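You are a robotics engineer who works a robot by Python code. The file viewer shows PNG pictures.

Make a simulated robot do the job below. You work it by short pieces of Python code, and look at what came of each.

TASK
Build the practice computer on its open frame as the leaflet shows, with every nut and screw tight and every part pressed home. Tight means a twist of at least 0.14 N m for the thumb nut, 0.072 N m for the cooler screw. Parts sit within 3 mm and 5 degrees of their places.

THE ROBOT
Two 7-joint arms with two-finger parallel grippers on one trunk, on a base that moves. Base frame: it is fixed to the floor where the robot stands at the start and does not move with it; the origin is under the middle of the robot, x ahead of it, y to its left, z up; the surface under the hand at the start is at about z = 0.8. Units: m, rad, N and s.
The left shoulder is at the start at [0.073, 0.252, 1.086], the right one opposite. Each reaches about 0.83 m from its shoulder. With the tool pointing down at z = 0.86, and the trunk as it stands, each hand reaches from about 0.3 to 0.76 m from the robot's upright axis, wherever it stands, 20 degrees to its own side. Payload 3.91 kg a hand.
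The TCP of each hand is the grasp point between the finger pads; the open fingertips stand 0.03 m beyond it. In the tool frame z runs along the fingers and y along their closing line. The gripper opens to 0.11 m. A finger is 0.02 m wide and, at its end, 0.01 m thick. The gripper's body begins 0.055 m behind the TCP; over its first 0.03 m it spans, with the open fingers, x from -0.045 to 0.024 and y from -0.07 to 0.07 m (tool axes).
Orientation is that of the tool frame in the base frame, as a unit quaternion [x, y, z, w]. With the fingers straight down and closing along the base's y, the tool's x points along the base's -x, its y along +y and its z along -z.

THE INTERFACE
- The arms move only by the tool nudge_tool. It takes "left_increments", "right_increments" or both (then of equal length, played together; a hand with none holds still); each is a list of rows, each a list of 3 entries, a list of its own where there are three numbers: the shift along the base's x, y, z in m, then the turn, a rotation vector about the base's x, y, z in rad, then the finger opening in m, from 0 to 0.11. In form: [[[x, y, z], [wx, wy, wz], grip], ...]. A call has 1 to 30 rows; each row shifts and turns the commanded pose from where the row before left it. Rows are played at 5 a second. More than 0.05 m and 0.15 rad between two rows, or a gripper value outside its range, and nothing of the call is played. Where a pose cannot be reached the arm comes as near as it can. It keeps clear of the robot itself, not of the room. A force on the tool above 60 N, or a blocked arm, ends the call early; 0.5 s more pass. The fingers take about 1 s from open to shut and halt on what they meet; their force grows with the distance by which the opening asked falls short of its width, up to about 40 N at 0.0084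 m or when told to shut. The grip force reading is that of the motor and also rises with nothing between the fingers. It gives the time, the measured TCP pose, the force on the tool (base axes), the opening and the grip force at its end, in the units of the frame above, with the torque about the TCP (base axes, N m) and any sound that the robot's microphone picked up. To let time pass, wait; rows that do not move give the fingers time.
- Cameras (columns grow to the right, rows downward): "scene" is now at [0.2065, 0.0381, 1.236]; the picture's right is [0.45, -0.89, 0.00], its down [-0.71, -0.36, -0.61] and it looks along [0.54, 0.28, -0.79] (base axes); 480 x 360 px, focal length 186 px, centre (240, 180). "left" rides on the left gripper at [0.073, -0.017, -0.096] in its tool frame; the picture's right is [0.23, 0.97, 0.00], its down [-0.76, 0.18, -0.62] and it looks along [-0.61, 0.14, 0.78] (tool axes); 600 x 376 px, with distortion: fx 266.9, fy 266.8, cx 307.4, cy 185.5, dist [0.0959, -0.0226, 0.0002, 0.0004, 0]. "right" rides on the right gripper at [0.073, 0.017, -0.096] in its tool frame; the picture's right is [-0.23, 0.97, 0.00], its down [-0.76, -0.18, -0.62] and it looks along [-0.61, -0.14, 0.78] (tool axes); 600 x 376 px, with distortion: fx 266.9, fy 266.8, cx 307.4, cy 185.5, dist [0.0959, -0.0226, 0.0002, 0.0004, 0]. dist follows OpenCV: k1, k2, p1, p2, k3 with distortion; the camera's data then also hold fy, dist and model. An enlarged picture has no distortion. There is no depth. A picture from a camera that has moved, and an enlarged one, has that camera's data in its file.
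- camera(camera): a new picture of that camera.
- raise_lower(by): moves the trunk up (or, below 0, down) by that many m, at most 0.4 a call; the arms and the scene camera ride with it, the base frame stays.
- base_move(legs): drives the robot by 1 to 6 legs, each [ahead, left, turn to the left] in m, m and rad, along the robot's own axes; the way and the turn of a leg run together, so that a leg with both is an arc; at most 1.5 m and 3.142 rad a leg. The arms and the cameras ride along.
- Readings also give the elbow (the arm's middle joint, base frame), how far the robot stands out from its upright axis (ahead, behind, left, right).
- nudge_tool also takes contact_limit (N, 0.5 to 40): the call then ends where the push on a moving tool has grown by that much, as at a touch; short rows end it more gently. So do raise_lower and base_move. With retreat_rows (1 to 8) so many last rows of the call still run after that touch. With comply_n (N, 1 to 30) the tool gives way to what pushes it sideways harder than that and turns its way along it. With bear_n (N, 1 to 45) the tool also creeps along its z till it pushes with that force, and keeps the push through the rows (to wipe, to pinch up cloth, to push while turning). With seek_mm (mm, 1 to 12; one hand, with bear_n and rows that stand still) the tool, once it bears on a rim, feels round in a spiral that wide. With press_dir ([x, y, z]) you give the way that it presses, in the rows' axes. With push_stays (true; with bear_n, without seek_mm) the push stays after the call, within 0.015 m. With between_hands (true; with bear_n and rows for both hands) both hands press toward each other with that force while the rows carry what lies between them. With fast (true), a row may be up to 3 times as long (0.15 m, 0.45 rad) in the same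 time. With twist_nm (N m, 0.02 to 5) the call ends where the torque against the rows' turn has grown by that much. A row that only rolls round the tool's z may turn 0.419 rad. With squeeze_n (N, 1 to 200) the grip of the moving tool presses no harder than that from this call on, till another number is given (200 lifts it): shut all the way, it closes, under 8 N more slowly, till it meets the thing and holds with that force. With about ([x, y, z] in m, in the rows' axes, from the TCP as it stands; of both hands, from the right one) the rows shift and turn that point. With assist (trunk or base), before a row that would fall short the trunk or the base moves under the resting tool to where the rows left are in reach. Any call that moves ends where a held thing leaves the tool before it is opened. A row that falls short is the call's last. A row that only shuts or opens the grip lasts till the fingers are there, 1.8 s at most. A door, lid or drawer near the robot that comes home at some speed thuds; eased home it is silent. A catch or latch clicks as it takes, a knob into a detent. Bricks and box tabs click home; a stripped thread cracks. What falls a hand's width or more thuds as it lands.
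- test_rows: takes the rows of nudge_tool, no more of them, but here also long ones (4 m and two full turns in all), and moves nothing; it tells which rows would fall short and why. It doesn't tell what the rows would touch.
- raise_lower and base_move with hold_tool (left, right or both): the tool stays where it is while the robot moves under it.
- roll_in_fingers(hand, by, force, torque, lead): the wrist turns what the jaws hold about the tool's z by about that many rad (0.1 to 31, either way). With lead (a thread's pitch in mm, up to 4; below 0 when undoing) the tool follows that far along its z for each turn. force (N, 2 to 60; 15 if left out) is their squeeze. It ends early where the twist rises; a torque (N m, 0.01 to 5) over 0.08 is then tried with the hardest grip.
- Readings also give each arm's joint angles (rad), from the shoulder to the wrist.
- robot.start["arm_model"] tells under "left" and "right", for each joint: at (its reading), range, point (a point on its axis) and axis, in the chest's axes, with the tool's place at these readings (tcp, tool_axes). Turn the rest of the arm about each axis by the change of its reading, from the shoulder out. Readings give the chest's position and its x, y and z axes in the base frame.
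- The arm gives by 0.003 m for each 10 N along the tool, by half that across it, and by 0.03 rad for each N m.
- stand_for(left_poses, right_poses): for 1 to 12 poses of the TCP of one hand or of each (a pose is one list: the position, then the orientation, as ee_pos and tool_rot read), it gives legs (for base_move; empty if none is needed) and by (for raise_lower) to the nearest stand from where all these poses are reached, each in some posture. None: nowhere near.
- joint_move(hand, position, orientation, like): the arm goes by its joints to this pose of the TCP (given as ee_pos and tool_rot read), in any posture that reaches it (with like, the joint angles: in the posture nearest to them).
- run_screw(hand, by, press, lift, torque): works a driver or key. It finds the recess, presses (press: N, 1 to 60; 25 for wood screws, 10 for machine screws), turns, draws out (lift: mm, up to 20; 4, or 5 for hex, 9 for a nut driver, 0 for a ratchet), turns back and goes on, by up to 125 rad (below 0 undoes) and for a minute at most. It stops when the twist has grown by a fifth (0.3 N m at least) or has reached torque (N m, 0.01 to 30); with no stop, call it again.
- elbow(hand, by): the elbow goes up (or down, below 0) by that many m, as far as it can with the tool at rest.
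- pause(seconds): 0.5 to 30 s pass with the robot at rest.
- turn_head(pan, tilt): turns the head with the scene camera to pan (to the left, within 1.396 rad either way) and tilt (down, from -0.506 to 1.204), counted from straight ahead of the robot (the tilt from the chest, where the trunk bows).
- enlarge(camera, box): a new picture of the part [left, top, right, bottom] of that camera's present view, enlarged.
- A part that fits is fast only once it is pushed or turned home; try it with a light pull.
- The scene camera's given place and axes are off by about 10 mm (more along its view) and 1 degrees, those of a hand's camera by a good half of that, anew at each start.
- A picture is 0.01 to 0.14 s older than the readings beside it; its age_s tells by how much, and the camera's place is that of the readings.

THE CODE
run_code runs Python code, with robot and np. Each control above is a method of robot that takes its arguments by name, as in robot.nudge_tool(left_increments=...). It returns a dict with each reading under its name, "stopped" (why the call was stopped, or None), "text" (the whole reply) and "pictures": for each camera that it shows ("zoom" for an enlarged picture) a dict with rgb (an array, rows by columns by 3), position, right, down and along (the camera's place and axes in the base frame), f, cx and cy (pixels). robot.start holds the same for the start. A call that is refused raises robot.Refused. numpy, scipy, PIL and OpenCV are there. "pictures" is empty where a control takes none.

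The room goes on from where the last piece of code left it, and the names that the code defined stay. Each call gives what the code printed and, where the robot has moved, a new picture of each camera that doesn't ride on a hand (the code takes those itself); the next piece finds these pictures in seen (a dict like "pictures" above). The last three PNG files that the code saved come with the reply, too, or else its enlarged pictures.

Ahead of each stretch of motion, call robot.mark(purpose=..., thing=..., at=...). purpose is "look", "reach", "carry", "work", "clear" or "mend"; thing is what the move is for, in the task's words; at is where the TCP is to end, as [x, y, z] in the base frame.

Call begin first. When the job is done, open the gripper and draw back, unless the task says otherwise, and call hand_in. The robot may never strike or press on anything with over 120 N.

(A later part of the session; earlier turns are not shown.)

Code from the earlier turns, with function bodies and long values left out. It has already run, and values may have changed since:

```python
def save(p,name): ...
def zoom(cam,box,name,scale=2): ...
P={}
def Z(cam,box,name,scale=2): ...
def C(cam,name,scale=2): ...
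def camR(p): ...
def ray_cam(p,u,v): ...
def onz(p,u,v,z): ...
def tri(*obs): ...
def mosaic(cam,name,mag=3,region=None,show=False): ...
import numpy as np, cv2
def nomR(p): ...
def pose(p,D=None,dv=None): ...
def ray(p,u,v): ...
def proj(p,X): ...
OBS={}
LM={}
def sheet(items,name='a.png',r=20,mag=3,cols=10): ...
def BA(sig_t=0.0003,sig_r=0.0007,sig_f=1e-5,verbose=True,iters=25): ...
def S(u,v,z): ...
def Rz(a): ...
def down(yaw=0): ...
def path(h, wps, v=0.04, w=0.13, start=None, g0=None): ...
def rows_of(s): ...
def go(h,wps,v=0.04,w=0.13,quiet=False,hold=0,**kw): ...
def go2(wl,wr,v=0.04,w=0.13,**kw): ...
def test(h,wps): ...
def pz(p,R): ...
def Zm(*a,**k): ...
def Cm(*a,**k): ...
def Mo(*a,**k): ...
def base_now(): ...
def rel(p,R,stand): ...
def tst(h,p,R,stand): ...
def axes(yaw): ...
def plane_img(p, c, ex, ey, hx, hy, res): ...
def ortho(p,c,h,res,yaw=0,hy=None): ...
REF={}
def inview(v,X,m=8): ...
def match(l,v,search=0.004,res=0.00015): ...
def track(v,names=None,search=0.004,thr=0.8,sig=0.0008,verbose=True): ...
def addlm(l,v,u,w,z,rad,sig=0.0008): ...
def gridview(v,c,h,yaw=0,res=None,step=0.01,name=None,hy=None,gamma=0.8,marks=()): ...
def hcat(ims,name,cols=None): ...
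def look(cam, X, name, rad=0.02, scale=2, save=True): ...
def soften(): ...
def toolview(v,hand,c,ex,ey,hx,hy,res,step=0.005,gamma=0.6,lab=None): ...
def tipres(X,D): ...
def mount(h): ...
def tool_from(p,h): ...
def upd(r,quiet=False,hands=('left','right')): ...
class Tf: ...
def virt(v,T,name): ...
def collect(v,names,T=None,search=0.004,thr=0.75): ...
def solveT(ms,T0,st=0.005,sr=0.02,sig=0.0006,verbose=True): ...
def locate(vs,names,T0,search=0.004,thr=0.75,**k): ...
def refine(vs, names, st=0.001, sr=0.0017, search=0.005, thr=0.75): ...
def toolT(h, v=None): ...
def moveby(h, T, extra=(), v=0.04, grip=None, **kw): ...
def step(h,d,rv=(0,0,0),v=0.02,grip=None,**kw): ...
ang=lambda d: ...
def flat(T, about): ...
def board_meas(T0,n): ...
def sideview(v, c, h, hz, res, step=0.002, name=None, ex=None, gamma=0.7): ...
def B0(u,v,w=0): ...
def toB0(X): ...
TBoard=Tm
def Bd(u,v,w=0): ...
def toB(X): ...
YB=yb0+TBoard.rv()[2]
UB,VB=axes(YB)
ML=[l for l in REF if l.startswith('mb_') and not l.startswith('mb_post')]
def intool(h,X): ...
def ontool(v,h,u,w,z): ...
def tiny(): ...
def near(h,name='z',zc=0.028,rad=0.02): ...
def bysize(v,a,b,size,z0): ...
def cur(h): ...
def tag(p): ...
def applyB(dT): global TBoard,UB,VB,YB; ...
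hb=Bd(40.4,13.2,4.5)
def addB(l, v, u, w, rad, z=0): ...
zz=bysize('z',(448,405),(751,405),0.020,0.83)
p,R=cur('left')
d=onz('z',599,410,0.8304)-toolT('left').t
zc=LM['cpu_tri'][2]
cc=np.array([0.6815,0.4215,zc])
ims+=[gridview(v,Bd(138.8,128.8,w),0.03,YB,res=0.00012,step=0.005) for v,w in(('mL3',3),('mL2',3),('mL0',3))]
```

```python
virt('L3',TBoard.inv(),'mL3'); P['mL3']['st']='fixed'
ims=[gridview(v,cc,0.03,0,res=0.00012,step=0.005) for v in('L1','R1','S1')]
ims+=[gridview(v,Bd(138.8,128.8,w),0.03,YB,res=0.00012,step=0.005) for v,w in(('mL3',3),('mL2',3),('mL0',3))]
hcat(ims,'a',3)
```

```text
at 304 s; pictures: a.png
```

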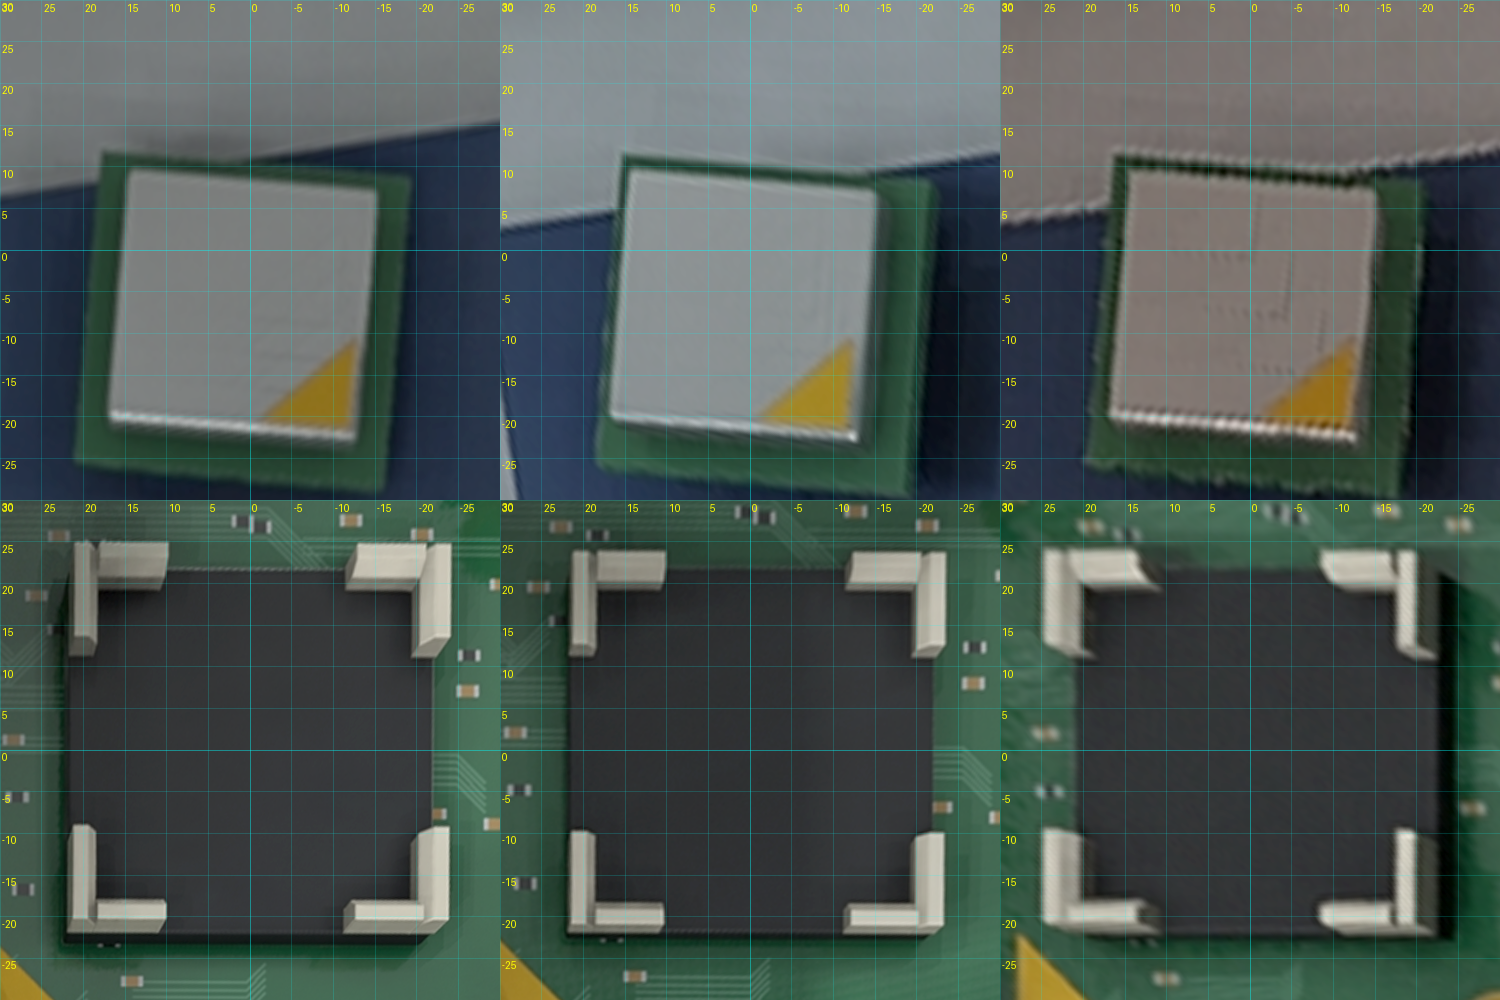

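```python
cp=np.array([0.6752,0.4225,0.8152]); p,R=cur('left')
robot.mark(purpose='reach',thing='processor',at=[cp[0],cp[1],0.845])
r=go('left',[(p+[0,0,0.025],None,0.01,0.012),(p+[0.04,0.035,0.04],None,0.025,0.03),(cp+[-0.012,-0.01,0.07],down(-4.8),0.04),(cp+[0,0,0.05],None,None,0.012)])
look('left',cp,'z',0.03); look('scene',hb,'zs',0.02)
```

```text
t=307.9 stopped=None
 left p=[0.6747 0.4247 0.8633] rv=[ 0.31  0.28 -4.93] w=0.0401 ff=0.0 F=[ 0.1 -0.4  0.3] M=[ 0.01 -0.03 -0.01]
 err [-0.5  2.2 -1.9] [ 0.32  0.27 -0.13]
at 308 s; pictures: scene, z.png, zs.png
```

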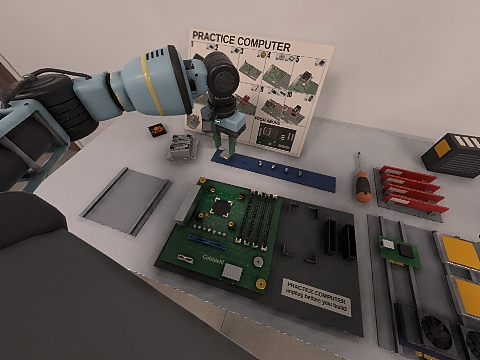

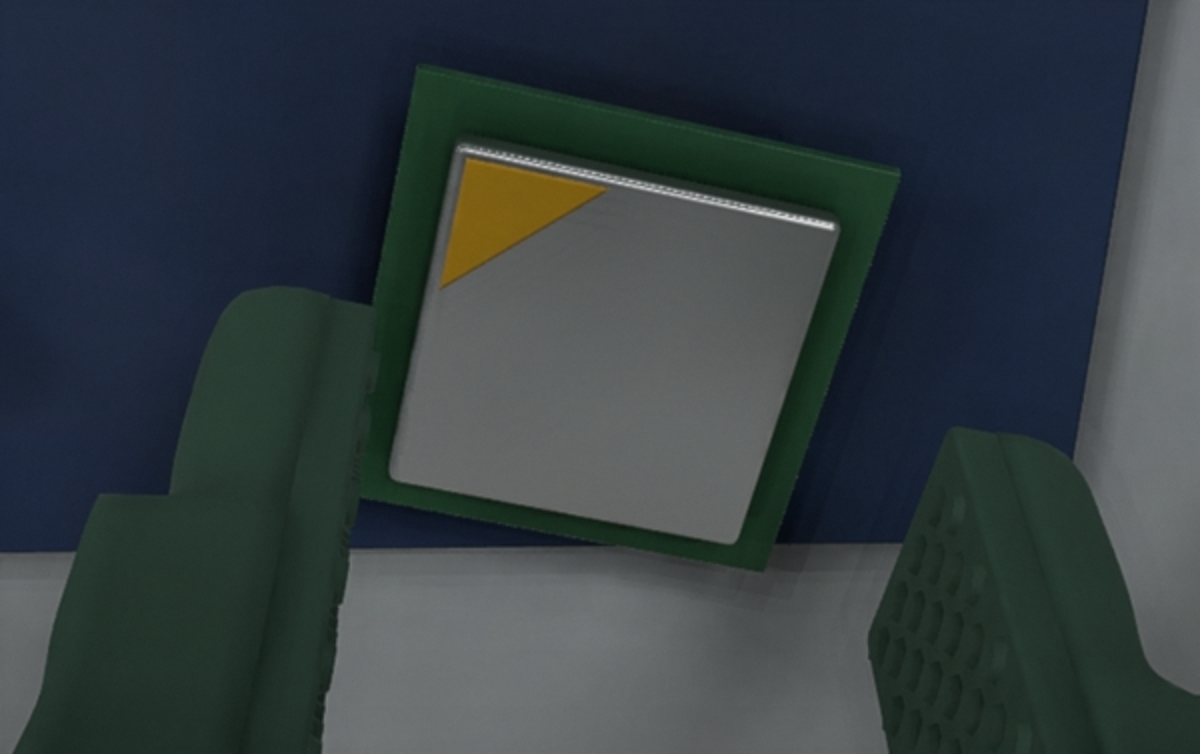

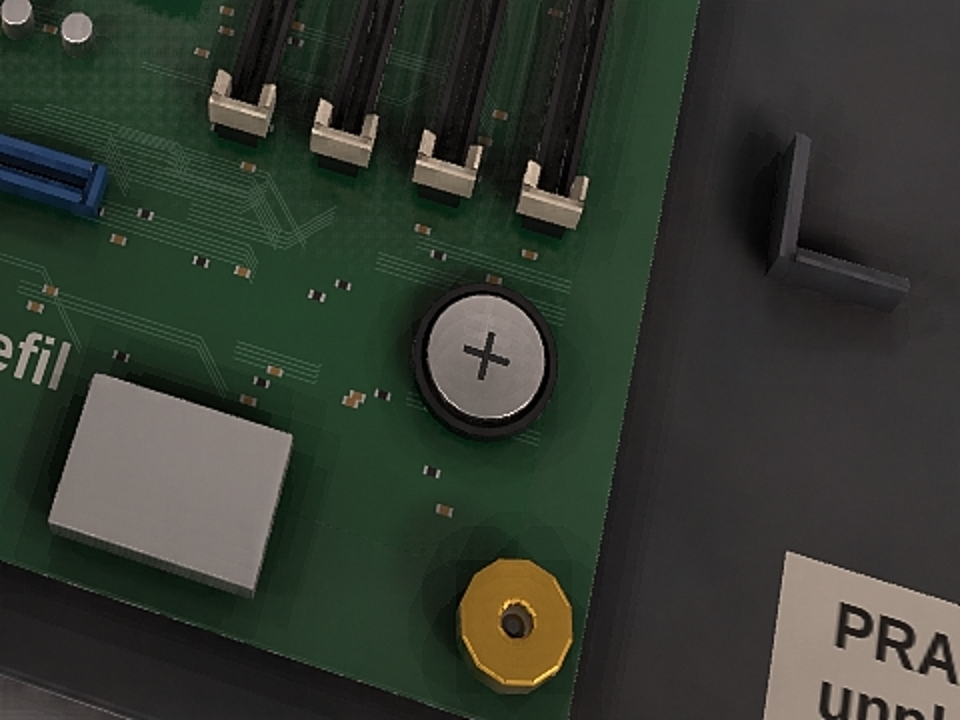

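```python
def quad(v,pts,z):
    X=np.array([onz(v,*p,z) for p in pts]); s=[np.linalg.norm(X[i]-X[(i+1)%4]) for i in range(4)]
    a=[(ang(X[(i+1)%4]-X[i])+45)%90-45 for i in range(4)]; return X.mean(0),np.array(s)*1000,np.array(a)
sub=[(418,70),(900,175),(764,572),(357,497)]; lid=[(457,146),(840,227),(736,546),(388,477)]
for z in(0.811,0.812,0.813): print(quad('z',sub,z))
for z in(0.8142,0.8152): print(quad('z',lid,z))
print(cur('left')[0],tri(('z',441,289),('R1',*proj('R1',cc+[-0.0107,-0.0122,0])),('L1',*proj('L1',cc+[-0.0105,-0.0126,0]))))
```

```text
(array([0.6746, 0.4234, 0.811 ]), array([37.5525, 37.5828, 36.0488, 37.7732]), array([-4.8637, -4.7978, -4.6116, -2.5162]))
(array([0.6741, 0.4233, 0.812 ]), array([37.3007, 37.3309, 35.8072, 37.52  ]), array([-4.8637, -4.7978, -4.6116, -2.5162]))
(array([0.6736, 0.4232, 0.813 ]), array([37.049 , 37.079 , 35.5656, 37.2668]), array([-4.8637, -4.7978, -4.6116, -2.5162]))
(array([0.6743, 0.423 , 0.8142]), array([29.7504, 29.7438, 30.0156, 29.405 ]), array([-4.7618, -4.6403, -5.4098, -5.1519]))
(array([0.6738, 0.4229, 0.8152]), array([29.5466, 29.5401, 29.81  , 29.2036]), array([-4.7618, -4.6403, -5.4098, -5.1519]))
[0.6747 0.4247 0.8633] (array([0.6702, 0.4091, 0.8157]), array([0.0008, 0.0003, 0.0005]))
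at 308 s; pictures: none, as the robot has not moved
```

```python
c=np.array([0.6744,0.4229,0.8112])
r=go('left',[(c+[0,0,0.038],down(-4.8),0.036,0.006)],quiet=True)
r=go('left',[(c+[0,0,0.0322],down(-4.8),0.036,0.002)],contact_limit=3) if False else None
near('left',rad=0.03,zc=0.038); print(cur('left'))
```

```text
(array([0.6739, 0.4216, 0.8487]), Rotation.from_matrix(array([[-0.9962,  0.0865, -0.0013],
                            [ 0.0865,  0.9962, -0.0014],
                            [ 0.0011, -0.0015, -1.    ]])))
at 309 s; pictures: scene, z.png
```

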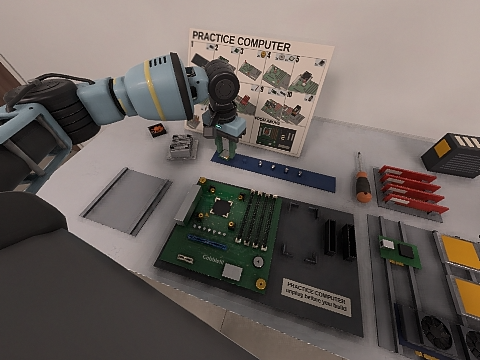

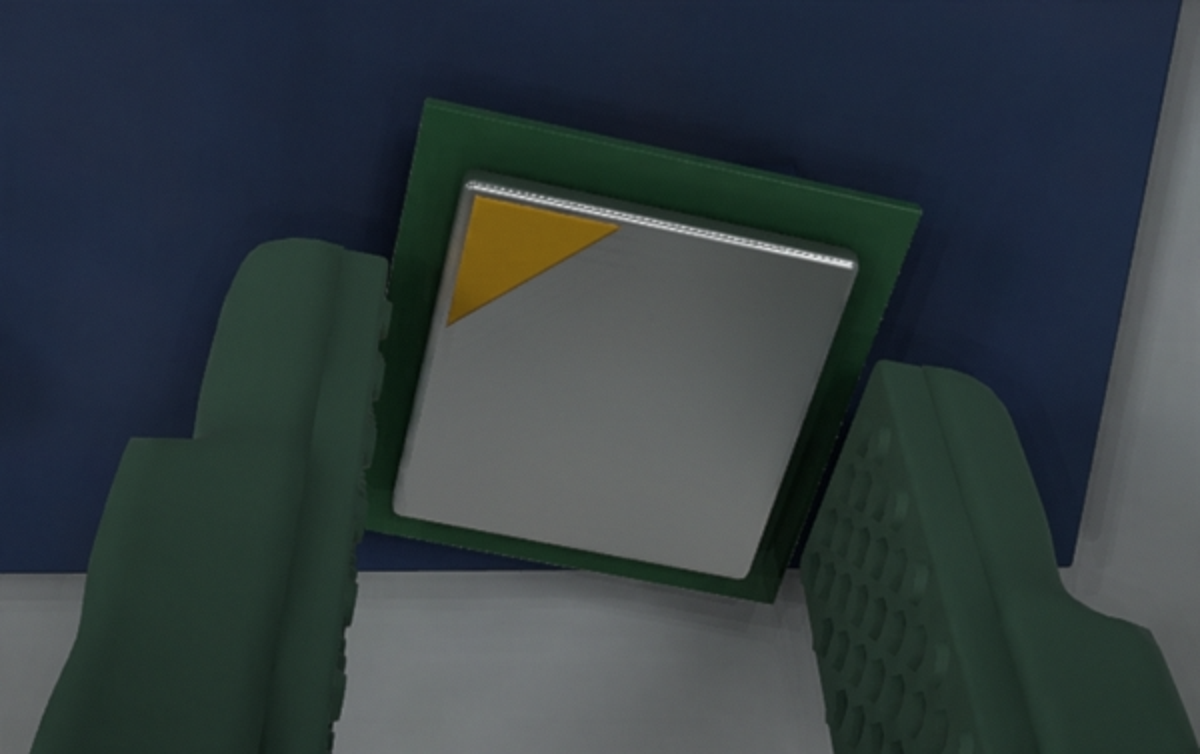

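```python
sub=[(426,103),(922,213),(773,603)]
zz=bysize('z',sub[0],sub[1],0.0375,0.811); X=[onz('z',*q,zz) for q in sub]; c=(X[0]+X[2])/2; print(zz,np.linalg.norm(X[1]-X[2]),intool('left',c),ang(X[1]-X[0])-90)
r=go('left',[(c+[0,0,0.0335],None,0.034,0.002),(c+[0,0,0.0305],None,None,0.0006)],contact_limit=2.5)
near('left',rad=0.03,zc=0.038)
```

```text
0.811414771346445 0.03722405876927053 [ 0.3972  0.8169 37.2452] -5.262319058312869
t=311.1 stopped=stopped in row 7 (left hand): the force on the tool changed by as much as was asked; the commanded pose now lies on the row's line, as far along as the tool got
 left p=[0.674  0.4219 0.8443] rv=[-0.11  0.06 -4.64] w=0.0334 ff=0.1 F=[-1.8  0.1  0.5] M=[-0.03 -0.03 -0.01]
 >> stopped in row 7 (left hand): the force on the tool changed by as much as was asked; the commanded pose now lies on the row's line, as far along as the tool got
 err [ 0.5 -0.5  2.3] [-0.03 -0.01  0.32]
at 311 s; pictures: scene, z.png
```

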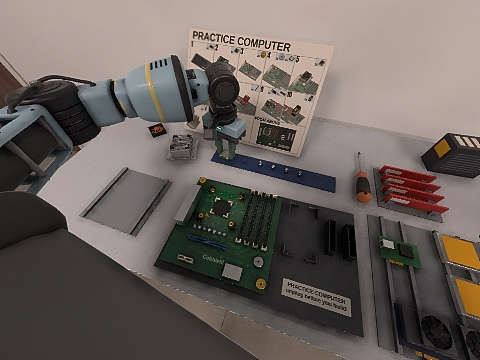

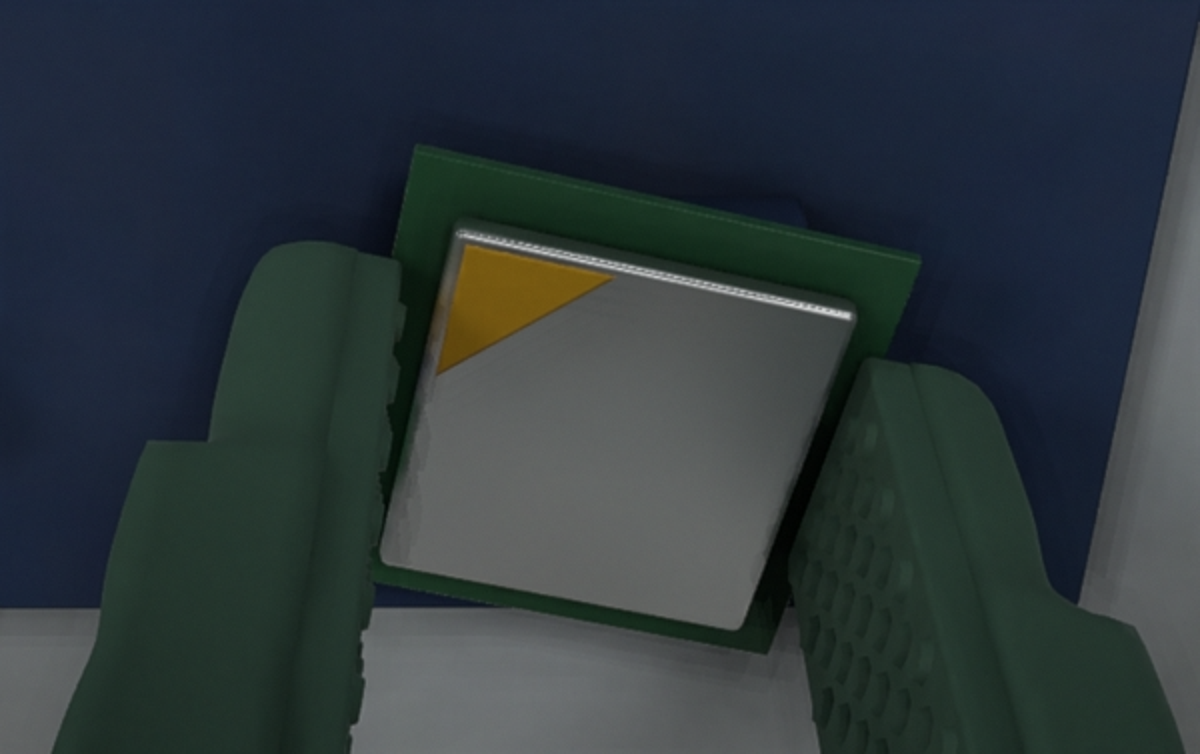

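```python
sub=[(415,149),(921,259),(767,654)]
zz=bysize('z',sub[0],sub[1],0.0375,0.811); X=[onz('z',*q,zz) for q in sub]; c=(X[0]+X[2])/2; print(zz,np.linalg.norm(X[1]-X[2]),intool('left',c),ang(X[1]-X[0])-90)
r=go('left',[(None,None,0.0)],squeeze_n=15)
sk=Bd(138.9,128.6,3)
robot.mark(purpose='carry',thing='processor',at=[sk[0],sk[1],0.859])
p,R=cur('left')
r=go('left',[(p+[0,0,0.016],None,None,0.008),(p+[-0.015,-0.005,0.05],down(-12),None,0.03),([sk[0]+0.005,sk[1]+0.002,0.892],down(YB-90),None),([sk[0],sk[1],0.873],None,None,0.01)],w=0.14)
near('left',rad=0.035,zc=0.042); Mo('left','Le',3,(0,0,600,240)); refine(['Le'],ML,thr=0.7,search=0.003)
```

```text
0.8115783555022076 0.03776929861518703 [-1.4178  0.5136 32.6824] -4.867563089290215
t=312.2 stopped=None
 left p=[0.674  0.4218 0.8443] rv=[-0.08  0.06 -4.64] w=0.0291 ff=11.9 F=[ 0.   0.3 -1.1] M=[ 0.02  0.   -0.01]
 >> left_mean force: [-0.02, 0.08, 0.14] | right_mean force: [0.0, -0.04, -0.07]
 err [ 0.  -0.   0.1] [ 0.03 -0.   -0.  ]
t=316.2 stopped=None
 left p=[0.4977 0.3362 0.8719] rv=[ -0.1    0.08 -79.5 ] w=0.0291 ff=11.9 F=[ 0.1 -0.5  0.3] M=[0.01 0.02 0.01]
 err [-1.6  0.4 -1.1] [-0.02  0.11 -0.07]
refine 41:left n 5 med 1.04 out [] [ 1.5  0.3 -1.   1.5  0.1 -0.7]
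at 316 s; pictures: scene, z.png
```

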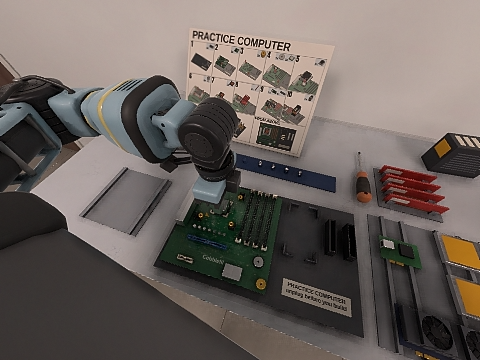

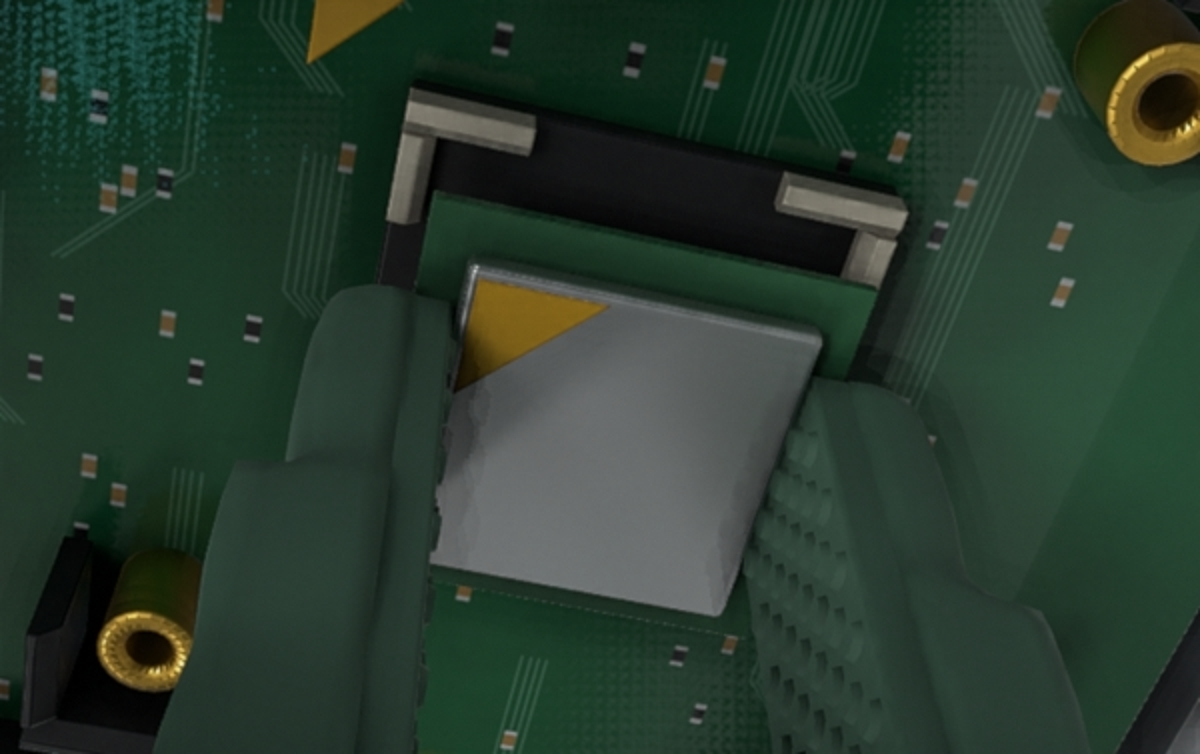

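```python
def autoB(ref,check,u0,u1,v0,v1,prefix,rad=0.0035):
    c=Bd((u0+u1)/2,(v0+v1)/2); res=0.0002; a=ortho(ref,c,(v1-v0)/2000,res,YB,(u1-u0)/2000).astype(int)
    m=((a[...,0]>a[...,1]-12)&(a[...,0]>95)&(a[...,2]>55)).astype(np.uint8); m=cv2.dilate(m,np.ones((9,9),np.uint8))
    n,lab,stt,cen=cv2.connectedComponentsWithStats(m); k=0
    for i in range(1,n):
        if not 100<stt[i,4]<700: continue
        u=(u0+u1)/2-(cen[i,1]+.5-a.shape[0]/2)*res*1000; v=(v0+v1)/2-(cen[i,0]+.5-a.shape[1]/2)*res*1000
        if any(np.linalg.norm(LM[l]-Bd(u,v))<0.005 for l in ML): continue
        l='mb_%s%d'%(prefix,i); addB(l,ref,u,v,rad); ok=0
        for cv in check:
            q=match(l,cv,0.002)
            if q and q[1]>0.75 and np.linalg.norm(q[2])<0.0005: ok+=1
        if ok: k+=1
        else: ML.remove(l); del REF[l],OBS[(ref,l)]
    return k
virt('S1',TBoard.inv(),'mS1'); P['mS1']['st']='fixed'
print(autoB('mL3',['mL0','mL1','mS1'],70,200,70,190,'p'),autoB('mL2',['mL0','mL1','mS1'],70,205,0,195,'q'),autoB('mL0',['mS1','Sc'],0,205,0,150,'r'),autoB('mS1',['Sc','mS0'],0,70,100,200,'s'),len(ML))
refine(['Le'],ML,thr=0.75,search=0.003)
sub=[(435,195),(877,291)]
zz=bysize('z',sub[0],sub[1],0.0375,0.84); X=[onz('z',*q,zz) for q in sub]; e=(X[1]-X[0])/np.linalg.norm(X[1]-X[0]); c=(X[0]+X[1])/2+0.01875*np.array([e[1],-e[0],0])
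print(toolT('left').t,toolT('left').inv()(c)*1000,ang(e),YB,(c-sk)*1000,(c-sk)@UB,(c-sk)@VB)
hcat([gridview('z',sk,0.03,YB,res=0.0001,step=0.005)],'a')
```

```text
25 2 27 9 80
refine 41:left n 33 med 1.04 out [] [ 1.6  0.  -0.5  4.3  1.3  0.1]
[0.4992 0.3367 0.8711] [-1.2798  0.2144 33.1711] 10.309838015505981 10.569586259705343 [ 0.2329 -0.2636 12.2547] 0.0001805580435256233 -0.0003018177135024083
at 316 s; pictures: a.png
```

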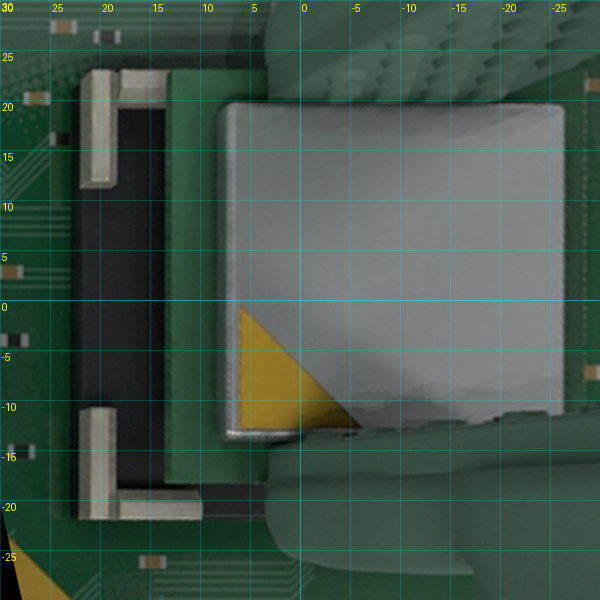

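```python
p,R=cur('left'); q=p+0.0006*VB-0.0001*UB
r=go('left',[(q+[0,0,-0.005],Rz(0.2)*R,None,0.0025),(q+[0,0,-0.014],None,None,0.001)],contact_limit=3)
near('left',rad=0.035,zc=0.042); Mo('left','Le',3,(100,0,500,240)); refine(['Le'],ML,thr=0.75,search=0.003); print(toolT('left').t, toolT('left').t[2]-0.0332-sk[2])
```

```text
t=318.9 stopped=None
 left p=[0.4985 0.3351 0.8594] rv=[  0.05   0.09 -79.27] w=0.0291 ff=11.7 F=[-0.4  0.3  2.7] M=[-0.01 -0.07  0.  ]
 err [ 1.1 -1.7  1.5] [ 0.11 -0.07  0.04]
refine 42:left n 28 med 0.63 out [] [ 0.8  0.9 -0.3  3.3  0.3  1.3]
[0.4994 0.3363 0.8588] 2.3541485559830377e-06
at 319 s; pictures: scene, z.png
```

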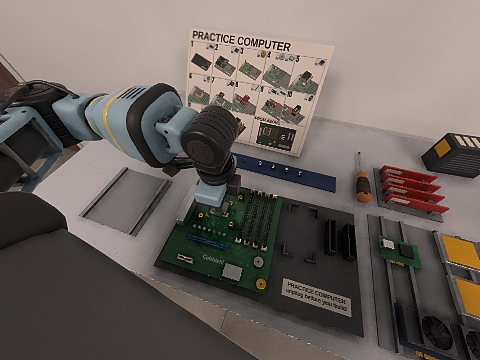

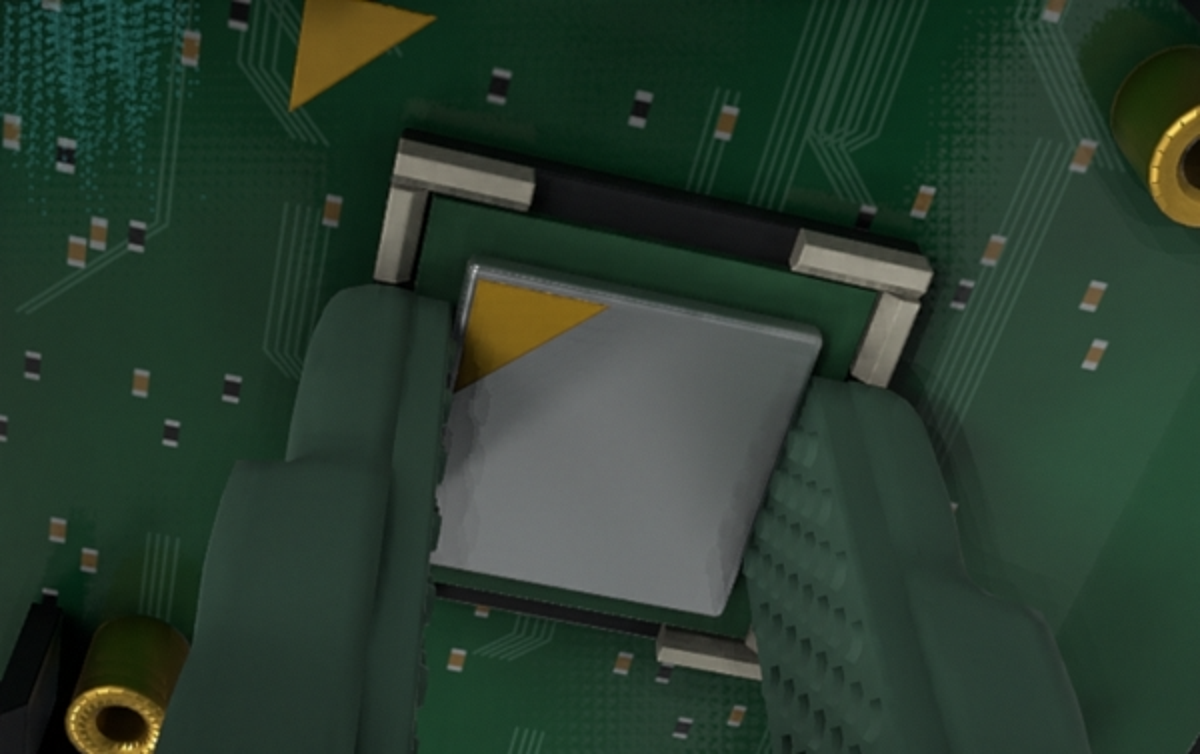

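```python
robot.mark(purpose='work',thing='processor',at=[sk[0],sk[1],0.858])
p,R=cur('left')
r=go('left',[(p+[0,0,-0.006],None,None,0.001)],contact_limit=10)
Mo('left','Le',3,(100,0,500,240)); refine(['Le'],ML,thr=0.75,search=0.003); print(toolT('left').t); near('left',rad=0.035,zc=0.042)
```

```text
t=320.6 stopped=stopped in row 6 (left hand): the force on the tool changed by as much as was asked; the commanded pose now lies on the row's line, as far along as the tool got
 left p=[0.4981 0.3362 0.8587] rv=[  0.15   0.03 -79.2 ] w=0.0291 ff=12.1 F=[-0.3  0.   0.5] M=[ 0.01 -0.05  0.  ]
 >> stopped in row 6 (left hand): the force on the tool changed by as much as was asked; the commanded pose now lies on the row's line, as far along as the tool got
 err [-0.4  1.1  5.3] [ 0.04 -0.11  0.07]
refine 43:left n 28 med 0.68 out [] [ 1.1 -0.1  0.2  1.7 -0.2  0. ]
[0.4993 0.3363 0.8588]
at 321 s; pictures: scene, z.png
```

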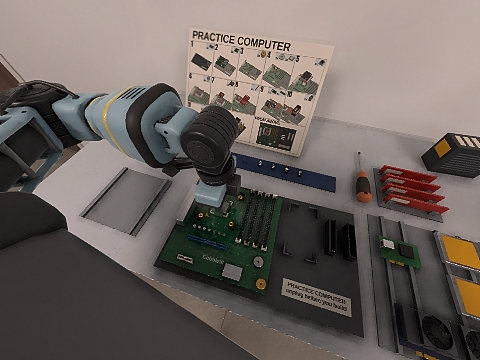

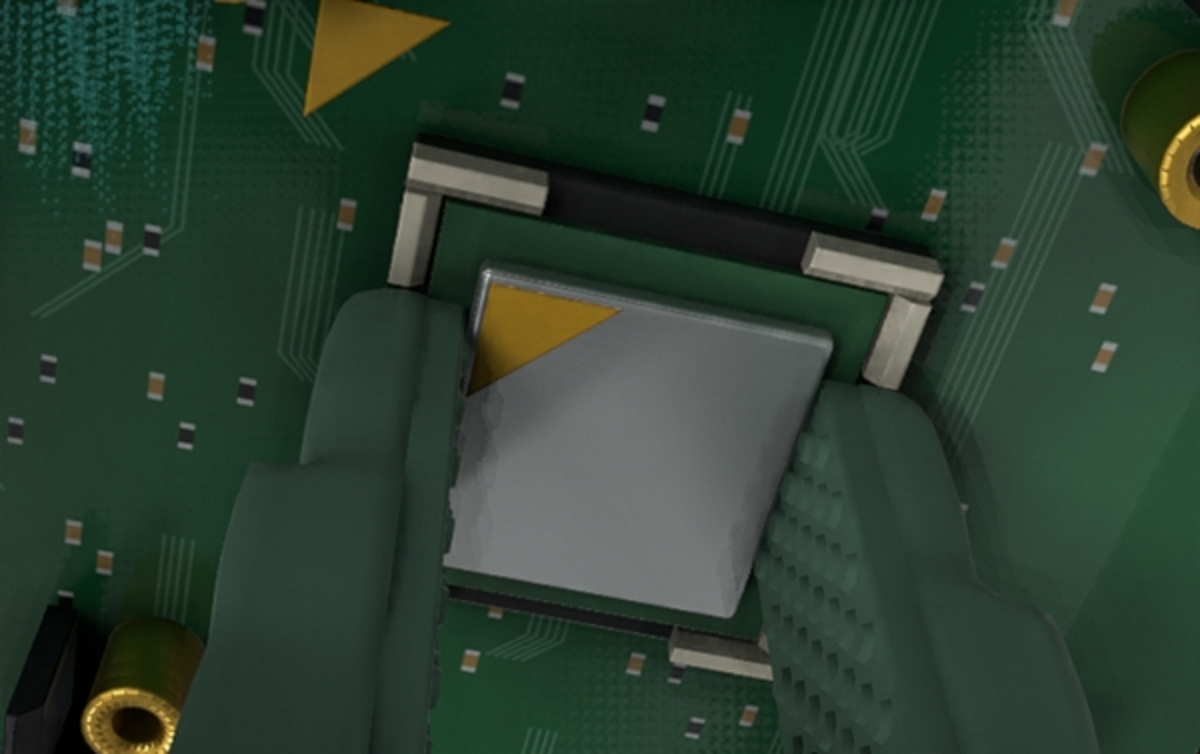

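```python
k=2402/2385
h1=tri(('L1',1125,372),('S0',753*k,619*k)); h2=tri(('L1',973,410),('S0',854*k,618*k)); h3=tri(('L1',1001,525),('S0',872*k,560*k))
print(h1,h2,h3)
zc=h1[0][2]; hs=[onz('L1',*q,zc) for q in[(1125,372),(973,410),(1001,525),(1138,495)]]; ck=np.mean(hs,0); print(ck,[np.linalg.norm(hs[i]-hs[(i+1)%4]) for i in range(4)],[(ang(hs[(i+1)%4]-hs[i])+45)%90-45 for i in range(4)])
yc=np.mean([(ang(hs[(i+1)%4]-hs[i])+45)%90-45 for i in range(4)])
hcat([gridview(v,ck+[0,0,dz],0.055,yc,res=0.00022,step=0.01) for dz in(0,0.034) for v in('L1','S1','S0')],'a',3)
```

```text
(array([0.5883, 0.5802, 0.8053]), array([0.0003, 0.0003])) (array([0.6243, 0.5145, 0.8052]), array([0.0001, 0.0001])) (array([0.6901, 0.5504, 0.8051]), array([0.0001, 0.0001]))
[0.6391 0.5653 0.8053] [np.float64(0.07506899267344809), np.float64(0.07485339020544433), np.float64(0.07487529711496044), np.float64(0.07523681645956146)] [np.float64(28.71679902799616), np.float64(28.580244137728556), np.float64(28.42393895623718), np.float64(28.43268741412021)]
at 321 s; pictures: a.png
```

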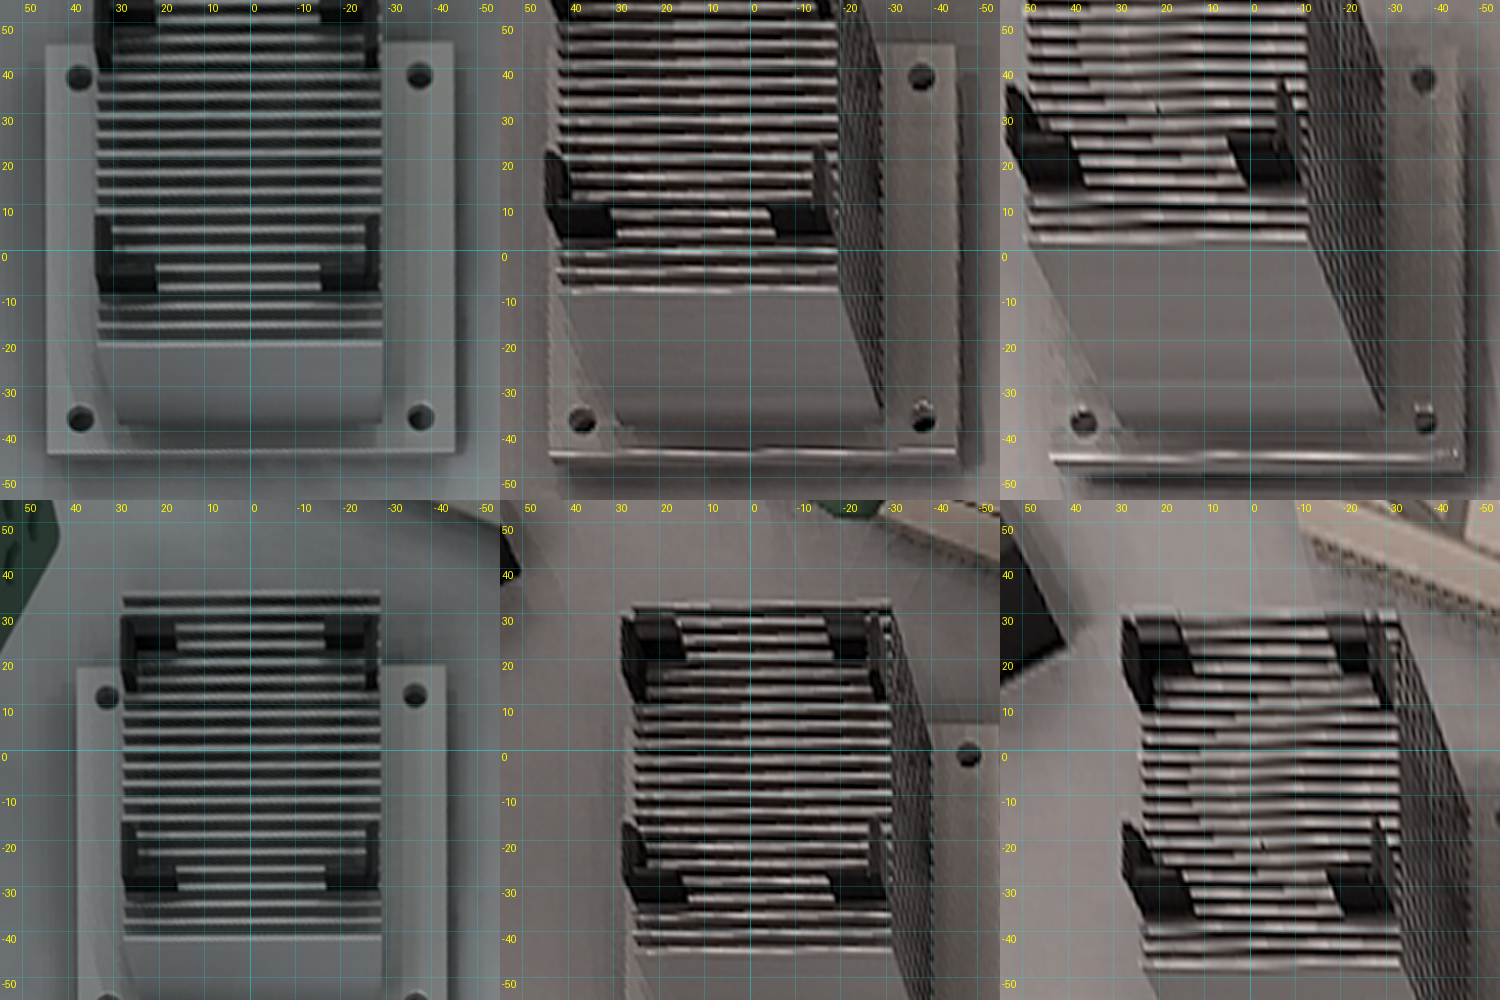

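```python
p,R=cur('left')
robot.mark(purpose='clear',thing='processor',at=(p+[0,0,0.04]).tolist())
r=go('left',[(None,None,0.036),(None,None,0.036),(None,None,0.036),(p+[0,0,0.012],None,None,0.006),(p+[0,0,0.035],None,0.045,0.02)],quiet=True,squeeze_n=200)
robot.mark(purpose='reach',thing='cooler',at=[ck[0],ck[1],0.843])
r=go('left',[(p+[0.03,0.05,0.045],down(-55),0.06),([ck[0]-0.005,ck[1]-0.008,0.90],down(yc),0.078),([ck[0],ck[1],0.885],None,None,0.012)],w=0.145)
look('left',ck+[0,0,0.01],'z',0.06); look('scene',sk,'zs',0.03)
```

```text
t=326.5 stopped=None
 left p=[0.6391 0.5681 0.8848] rv=[-0.04  0.06 28.38] w=0.0782 ff=0.0 F=[-0.3 -0.1  0.5] M=[-0.01 -0.01  0.02]
 err [-0.   2.8 -0.2] [-0.06  0.04 -0.15]
at 327 s; pictures: scene, z.png, zs.png
```

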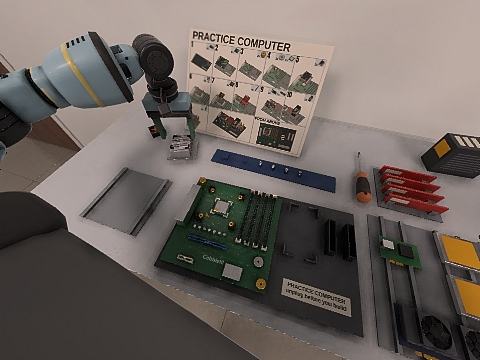

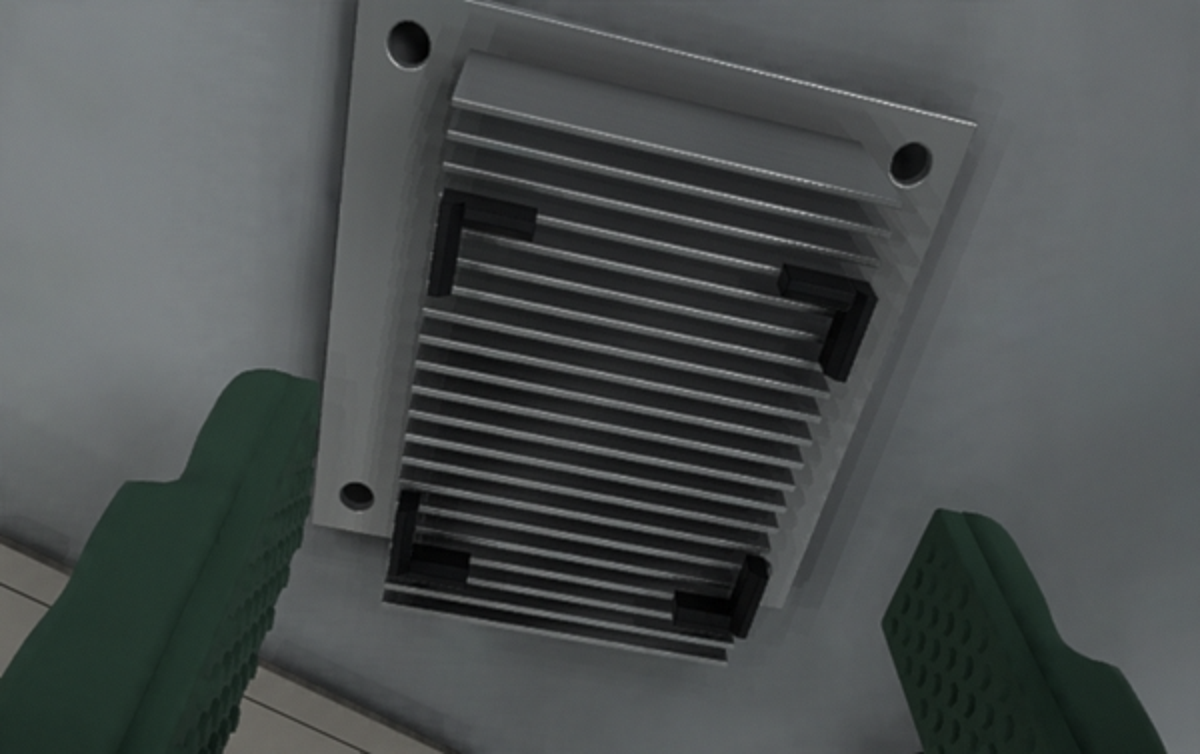

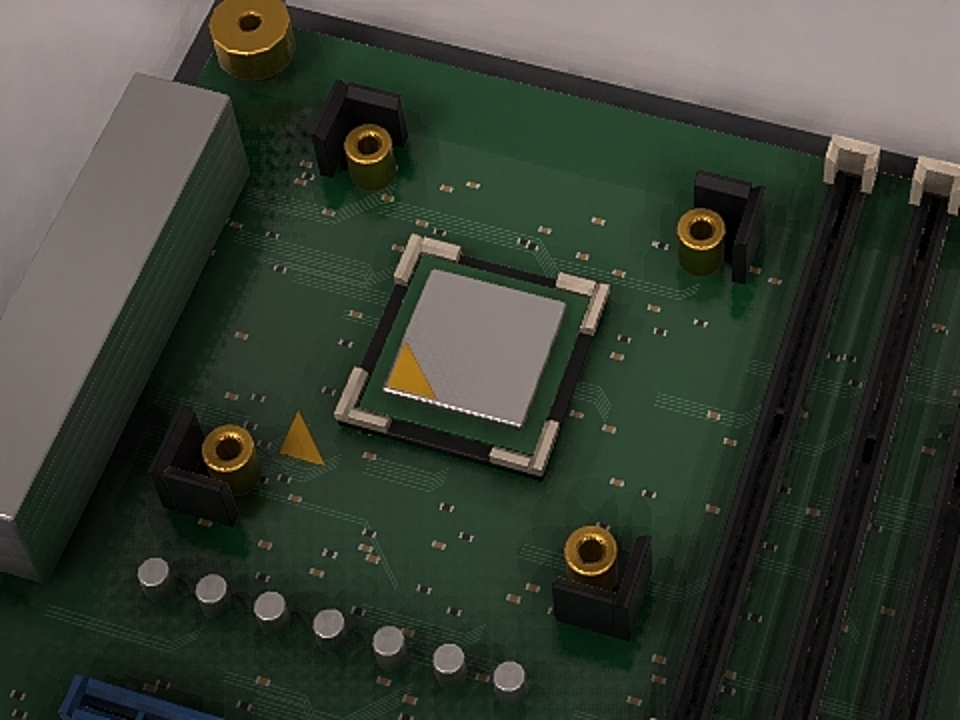

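```python
hp=[(408,45),(911,163),(357,496)]
zz=(bysize('z',hp[0],hp[1],0.075,0.805)+bysize('z',hp[0],hp[2],0.075,0.805))/2; X=[onz('z',*q,zz) for q in hp]; c=(X[1]+X[2])/2; y1=(ang(X[1]-X[0])-90+ang(X[2]-X[0]))/2; print(zz,c,y1,intool('left',c))
r=go('left',[(c+[0,0,0.06],down(y1),0.072,0.015),(c+[0,0,0.038],None,None,0.011)])
r=go('left',[(None,None,0.0)],squeeze_n=30)
Mo('left','Lf',3,(100,0,500,240),show=True)
```

```text
0.8041406102060127 [0.6388 0.5667 0.8041] 28.950054306968546 [ 0.7905 -1.1153 80.6804]
t=327.7 stopped=None
 left p=[0.6374 0.5655 0.8432] rv=[-0.01  0.1  28.77] w=0.0725 ff=0.1 F=[-0.1 -0.4  0. ] M=[-0.01  0.03 -0.02]
 err [-1.4 -1.2  1.1] [-0.04  0.09 -0.18]
t=328.4 stopped=None
 left p=[0.6372 0.5656 0.8434] rv=[-0.04  0.06 28.78] w=0.0576 ff=19.6 F=[-0.1  0.4  0.3] M=[-0.04 -0.04 -0.01]
 >> left_mean force: [-0.16, 0.06, -0.34] | right_mean force: [-0.09, -0.07, 0.15]
 err [-0.2  0.1  0.2] [-0.02 -0.04  0.01]
at 328 s; pictures: scene, Lf.png
```

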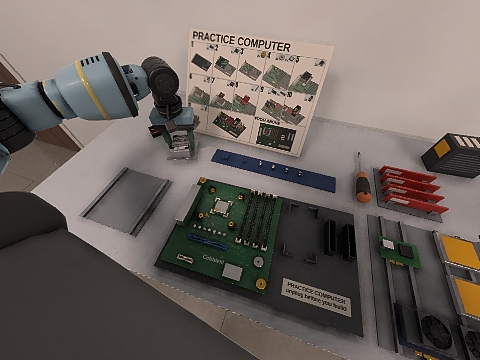

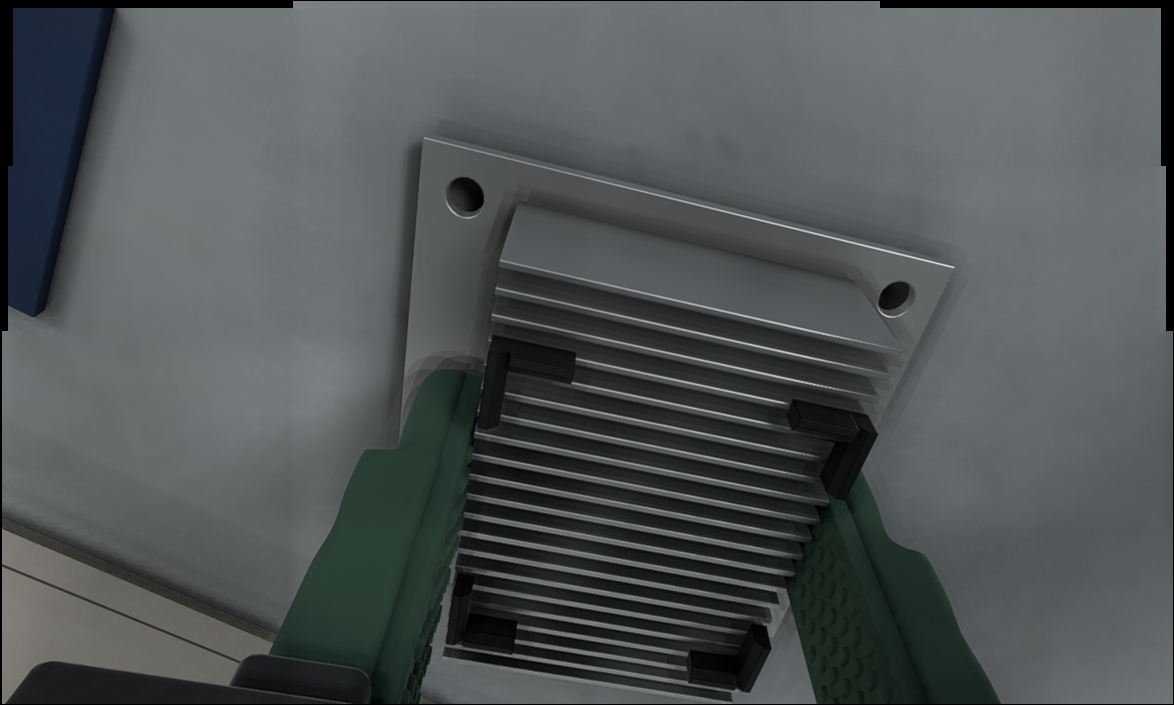

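```python
pc=Bd(138.8,128.8,0)
robot.mark(purpose='carry',thing='cooler',at=[pc[0],pc[1],0.875])
p,R=cur('left')
r=go('left',[(p+[0,0,0.02],None,None,0.01),(p+[-0.015,-0.025,0.068],down(26),None,0.03),([pc[0]+0.006,pc[1]+0.01,0.908],down(YB),None),([pc[0],pc[1],0.888],None,None,0.01)])
Mo('left','Lf',3,(100,0,500,240),show=True); refine(['Lf'],ML,thr=0.75,search=0.003)
```

```text
t=331.4 stopped=None
 left p=[0.5012 0.3346 0.8855] rv=[-0.02 -0.19 10.6 ] w=0.0576 ff=27.0 F=[ 0.3 -0.4 -1.3] M=[-0.04  0.01  0.03]
 err [ 2.  -1.4 -2.5] [-0.01 -0.19  0.03]
refine 48:left n 7 med 0.38 out [] [-0.4  0.  -0.  -0.1  0.1  0.3]
at 331 s; pictures: scene, Lf.png
```

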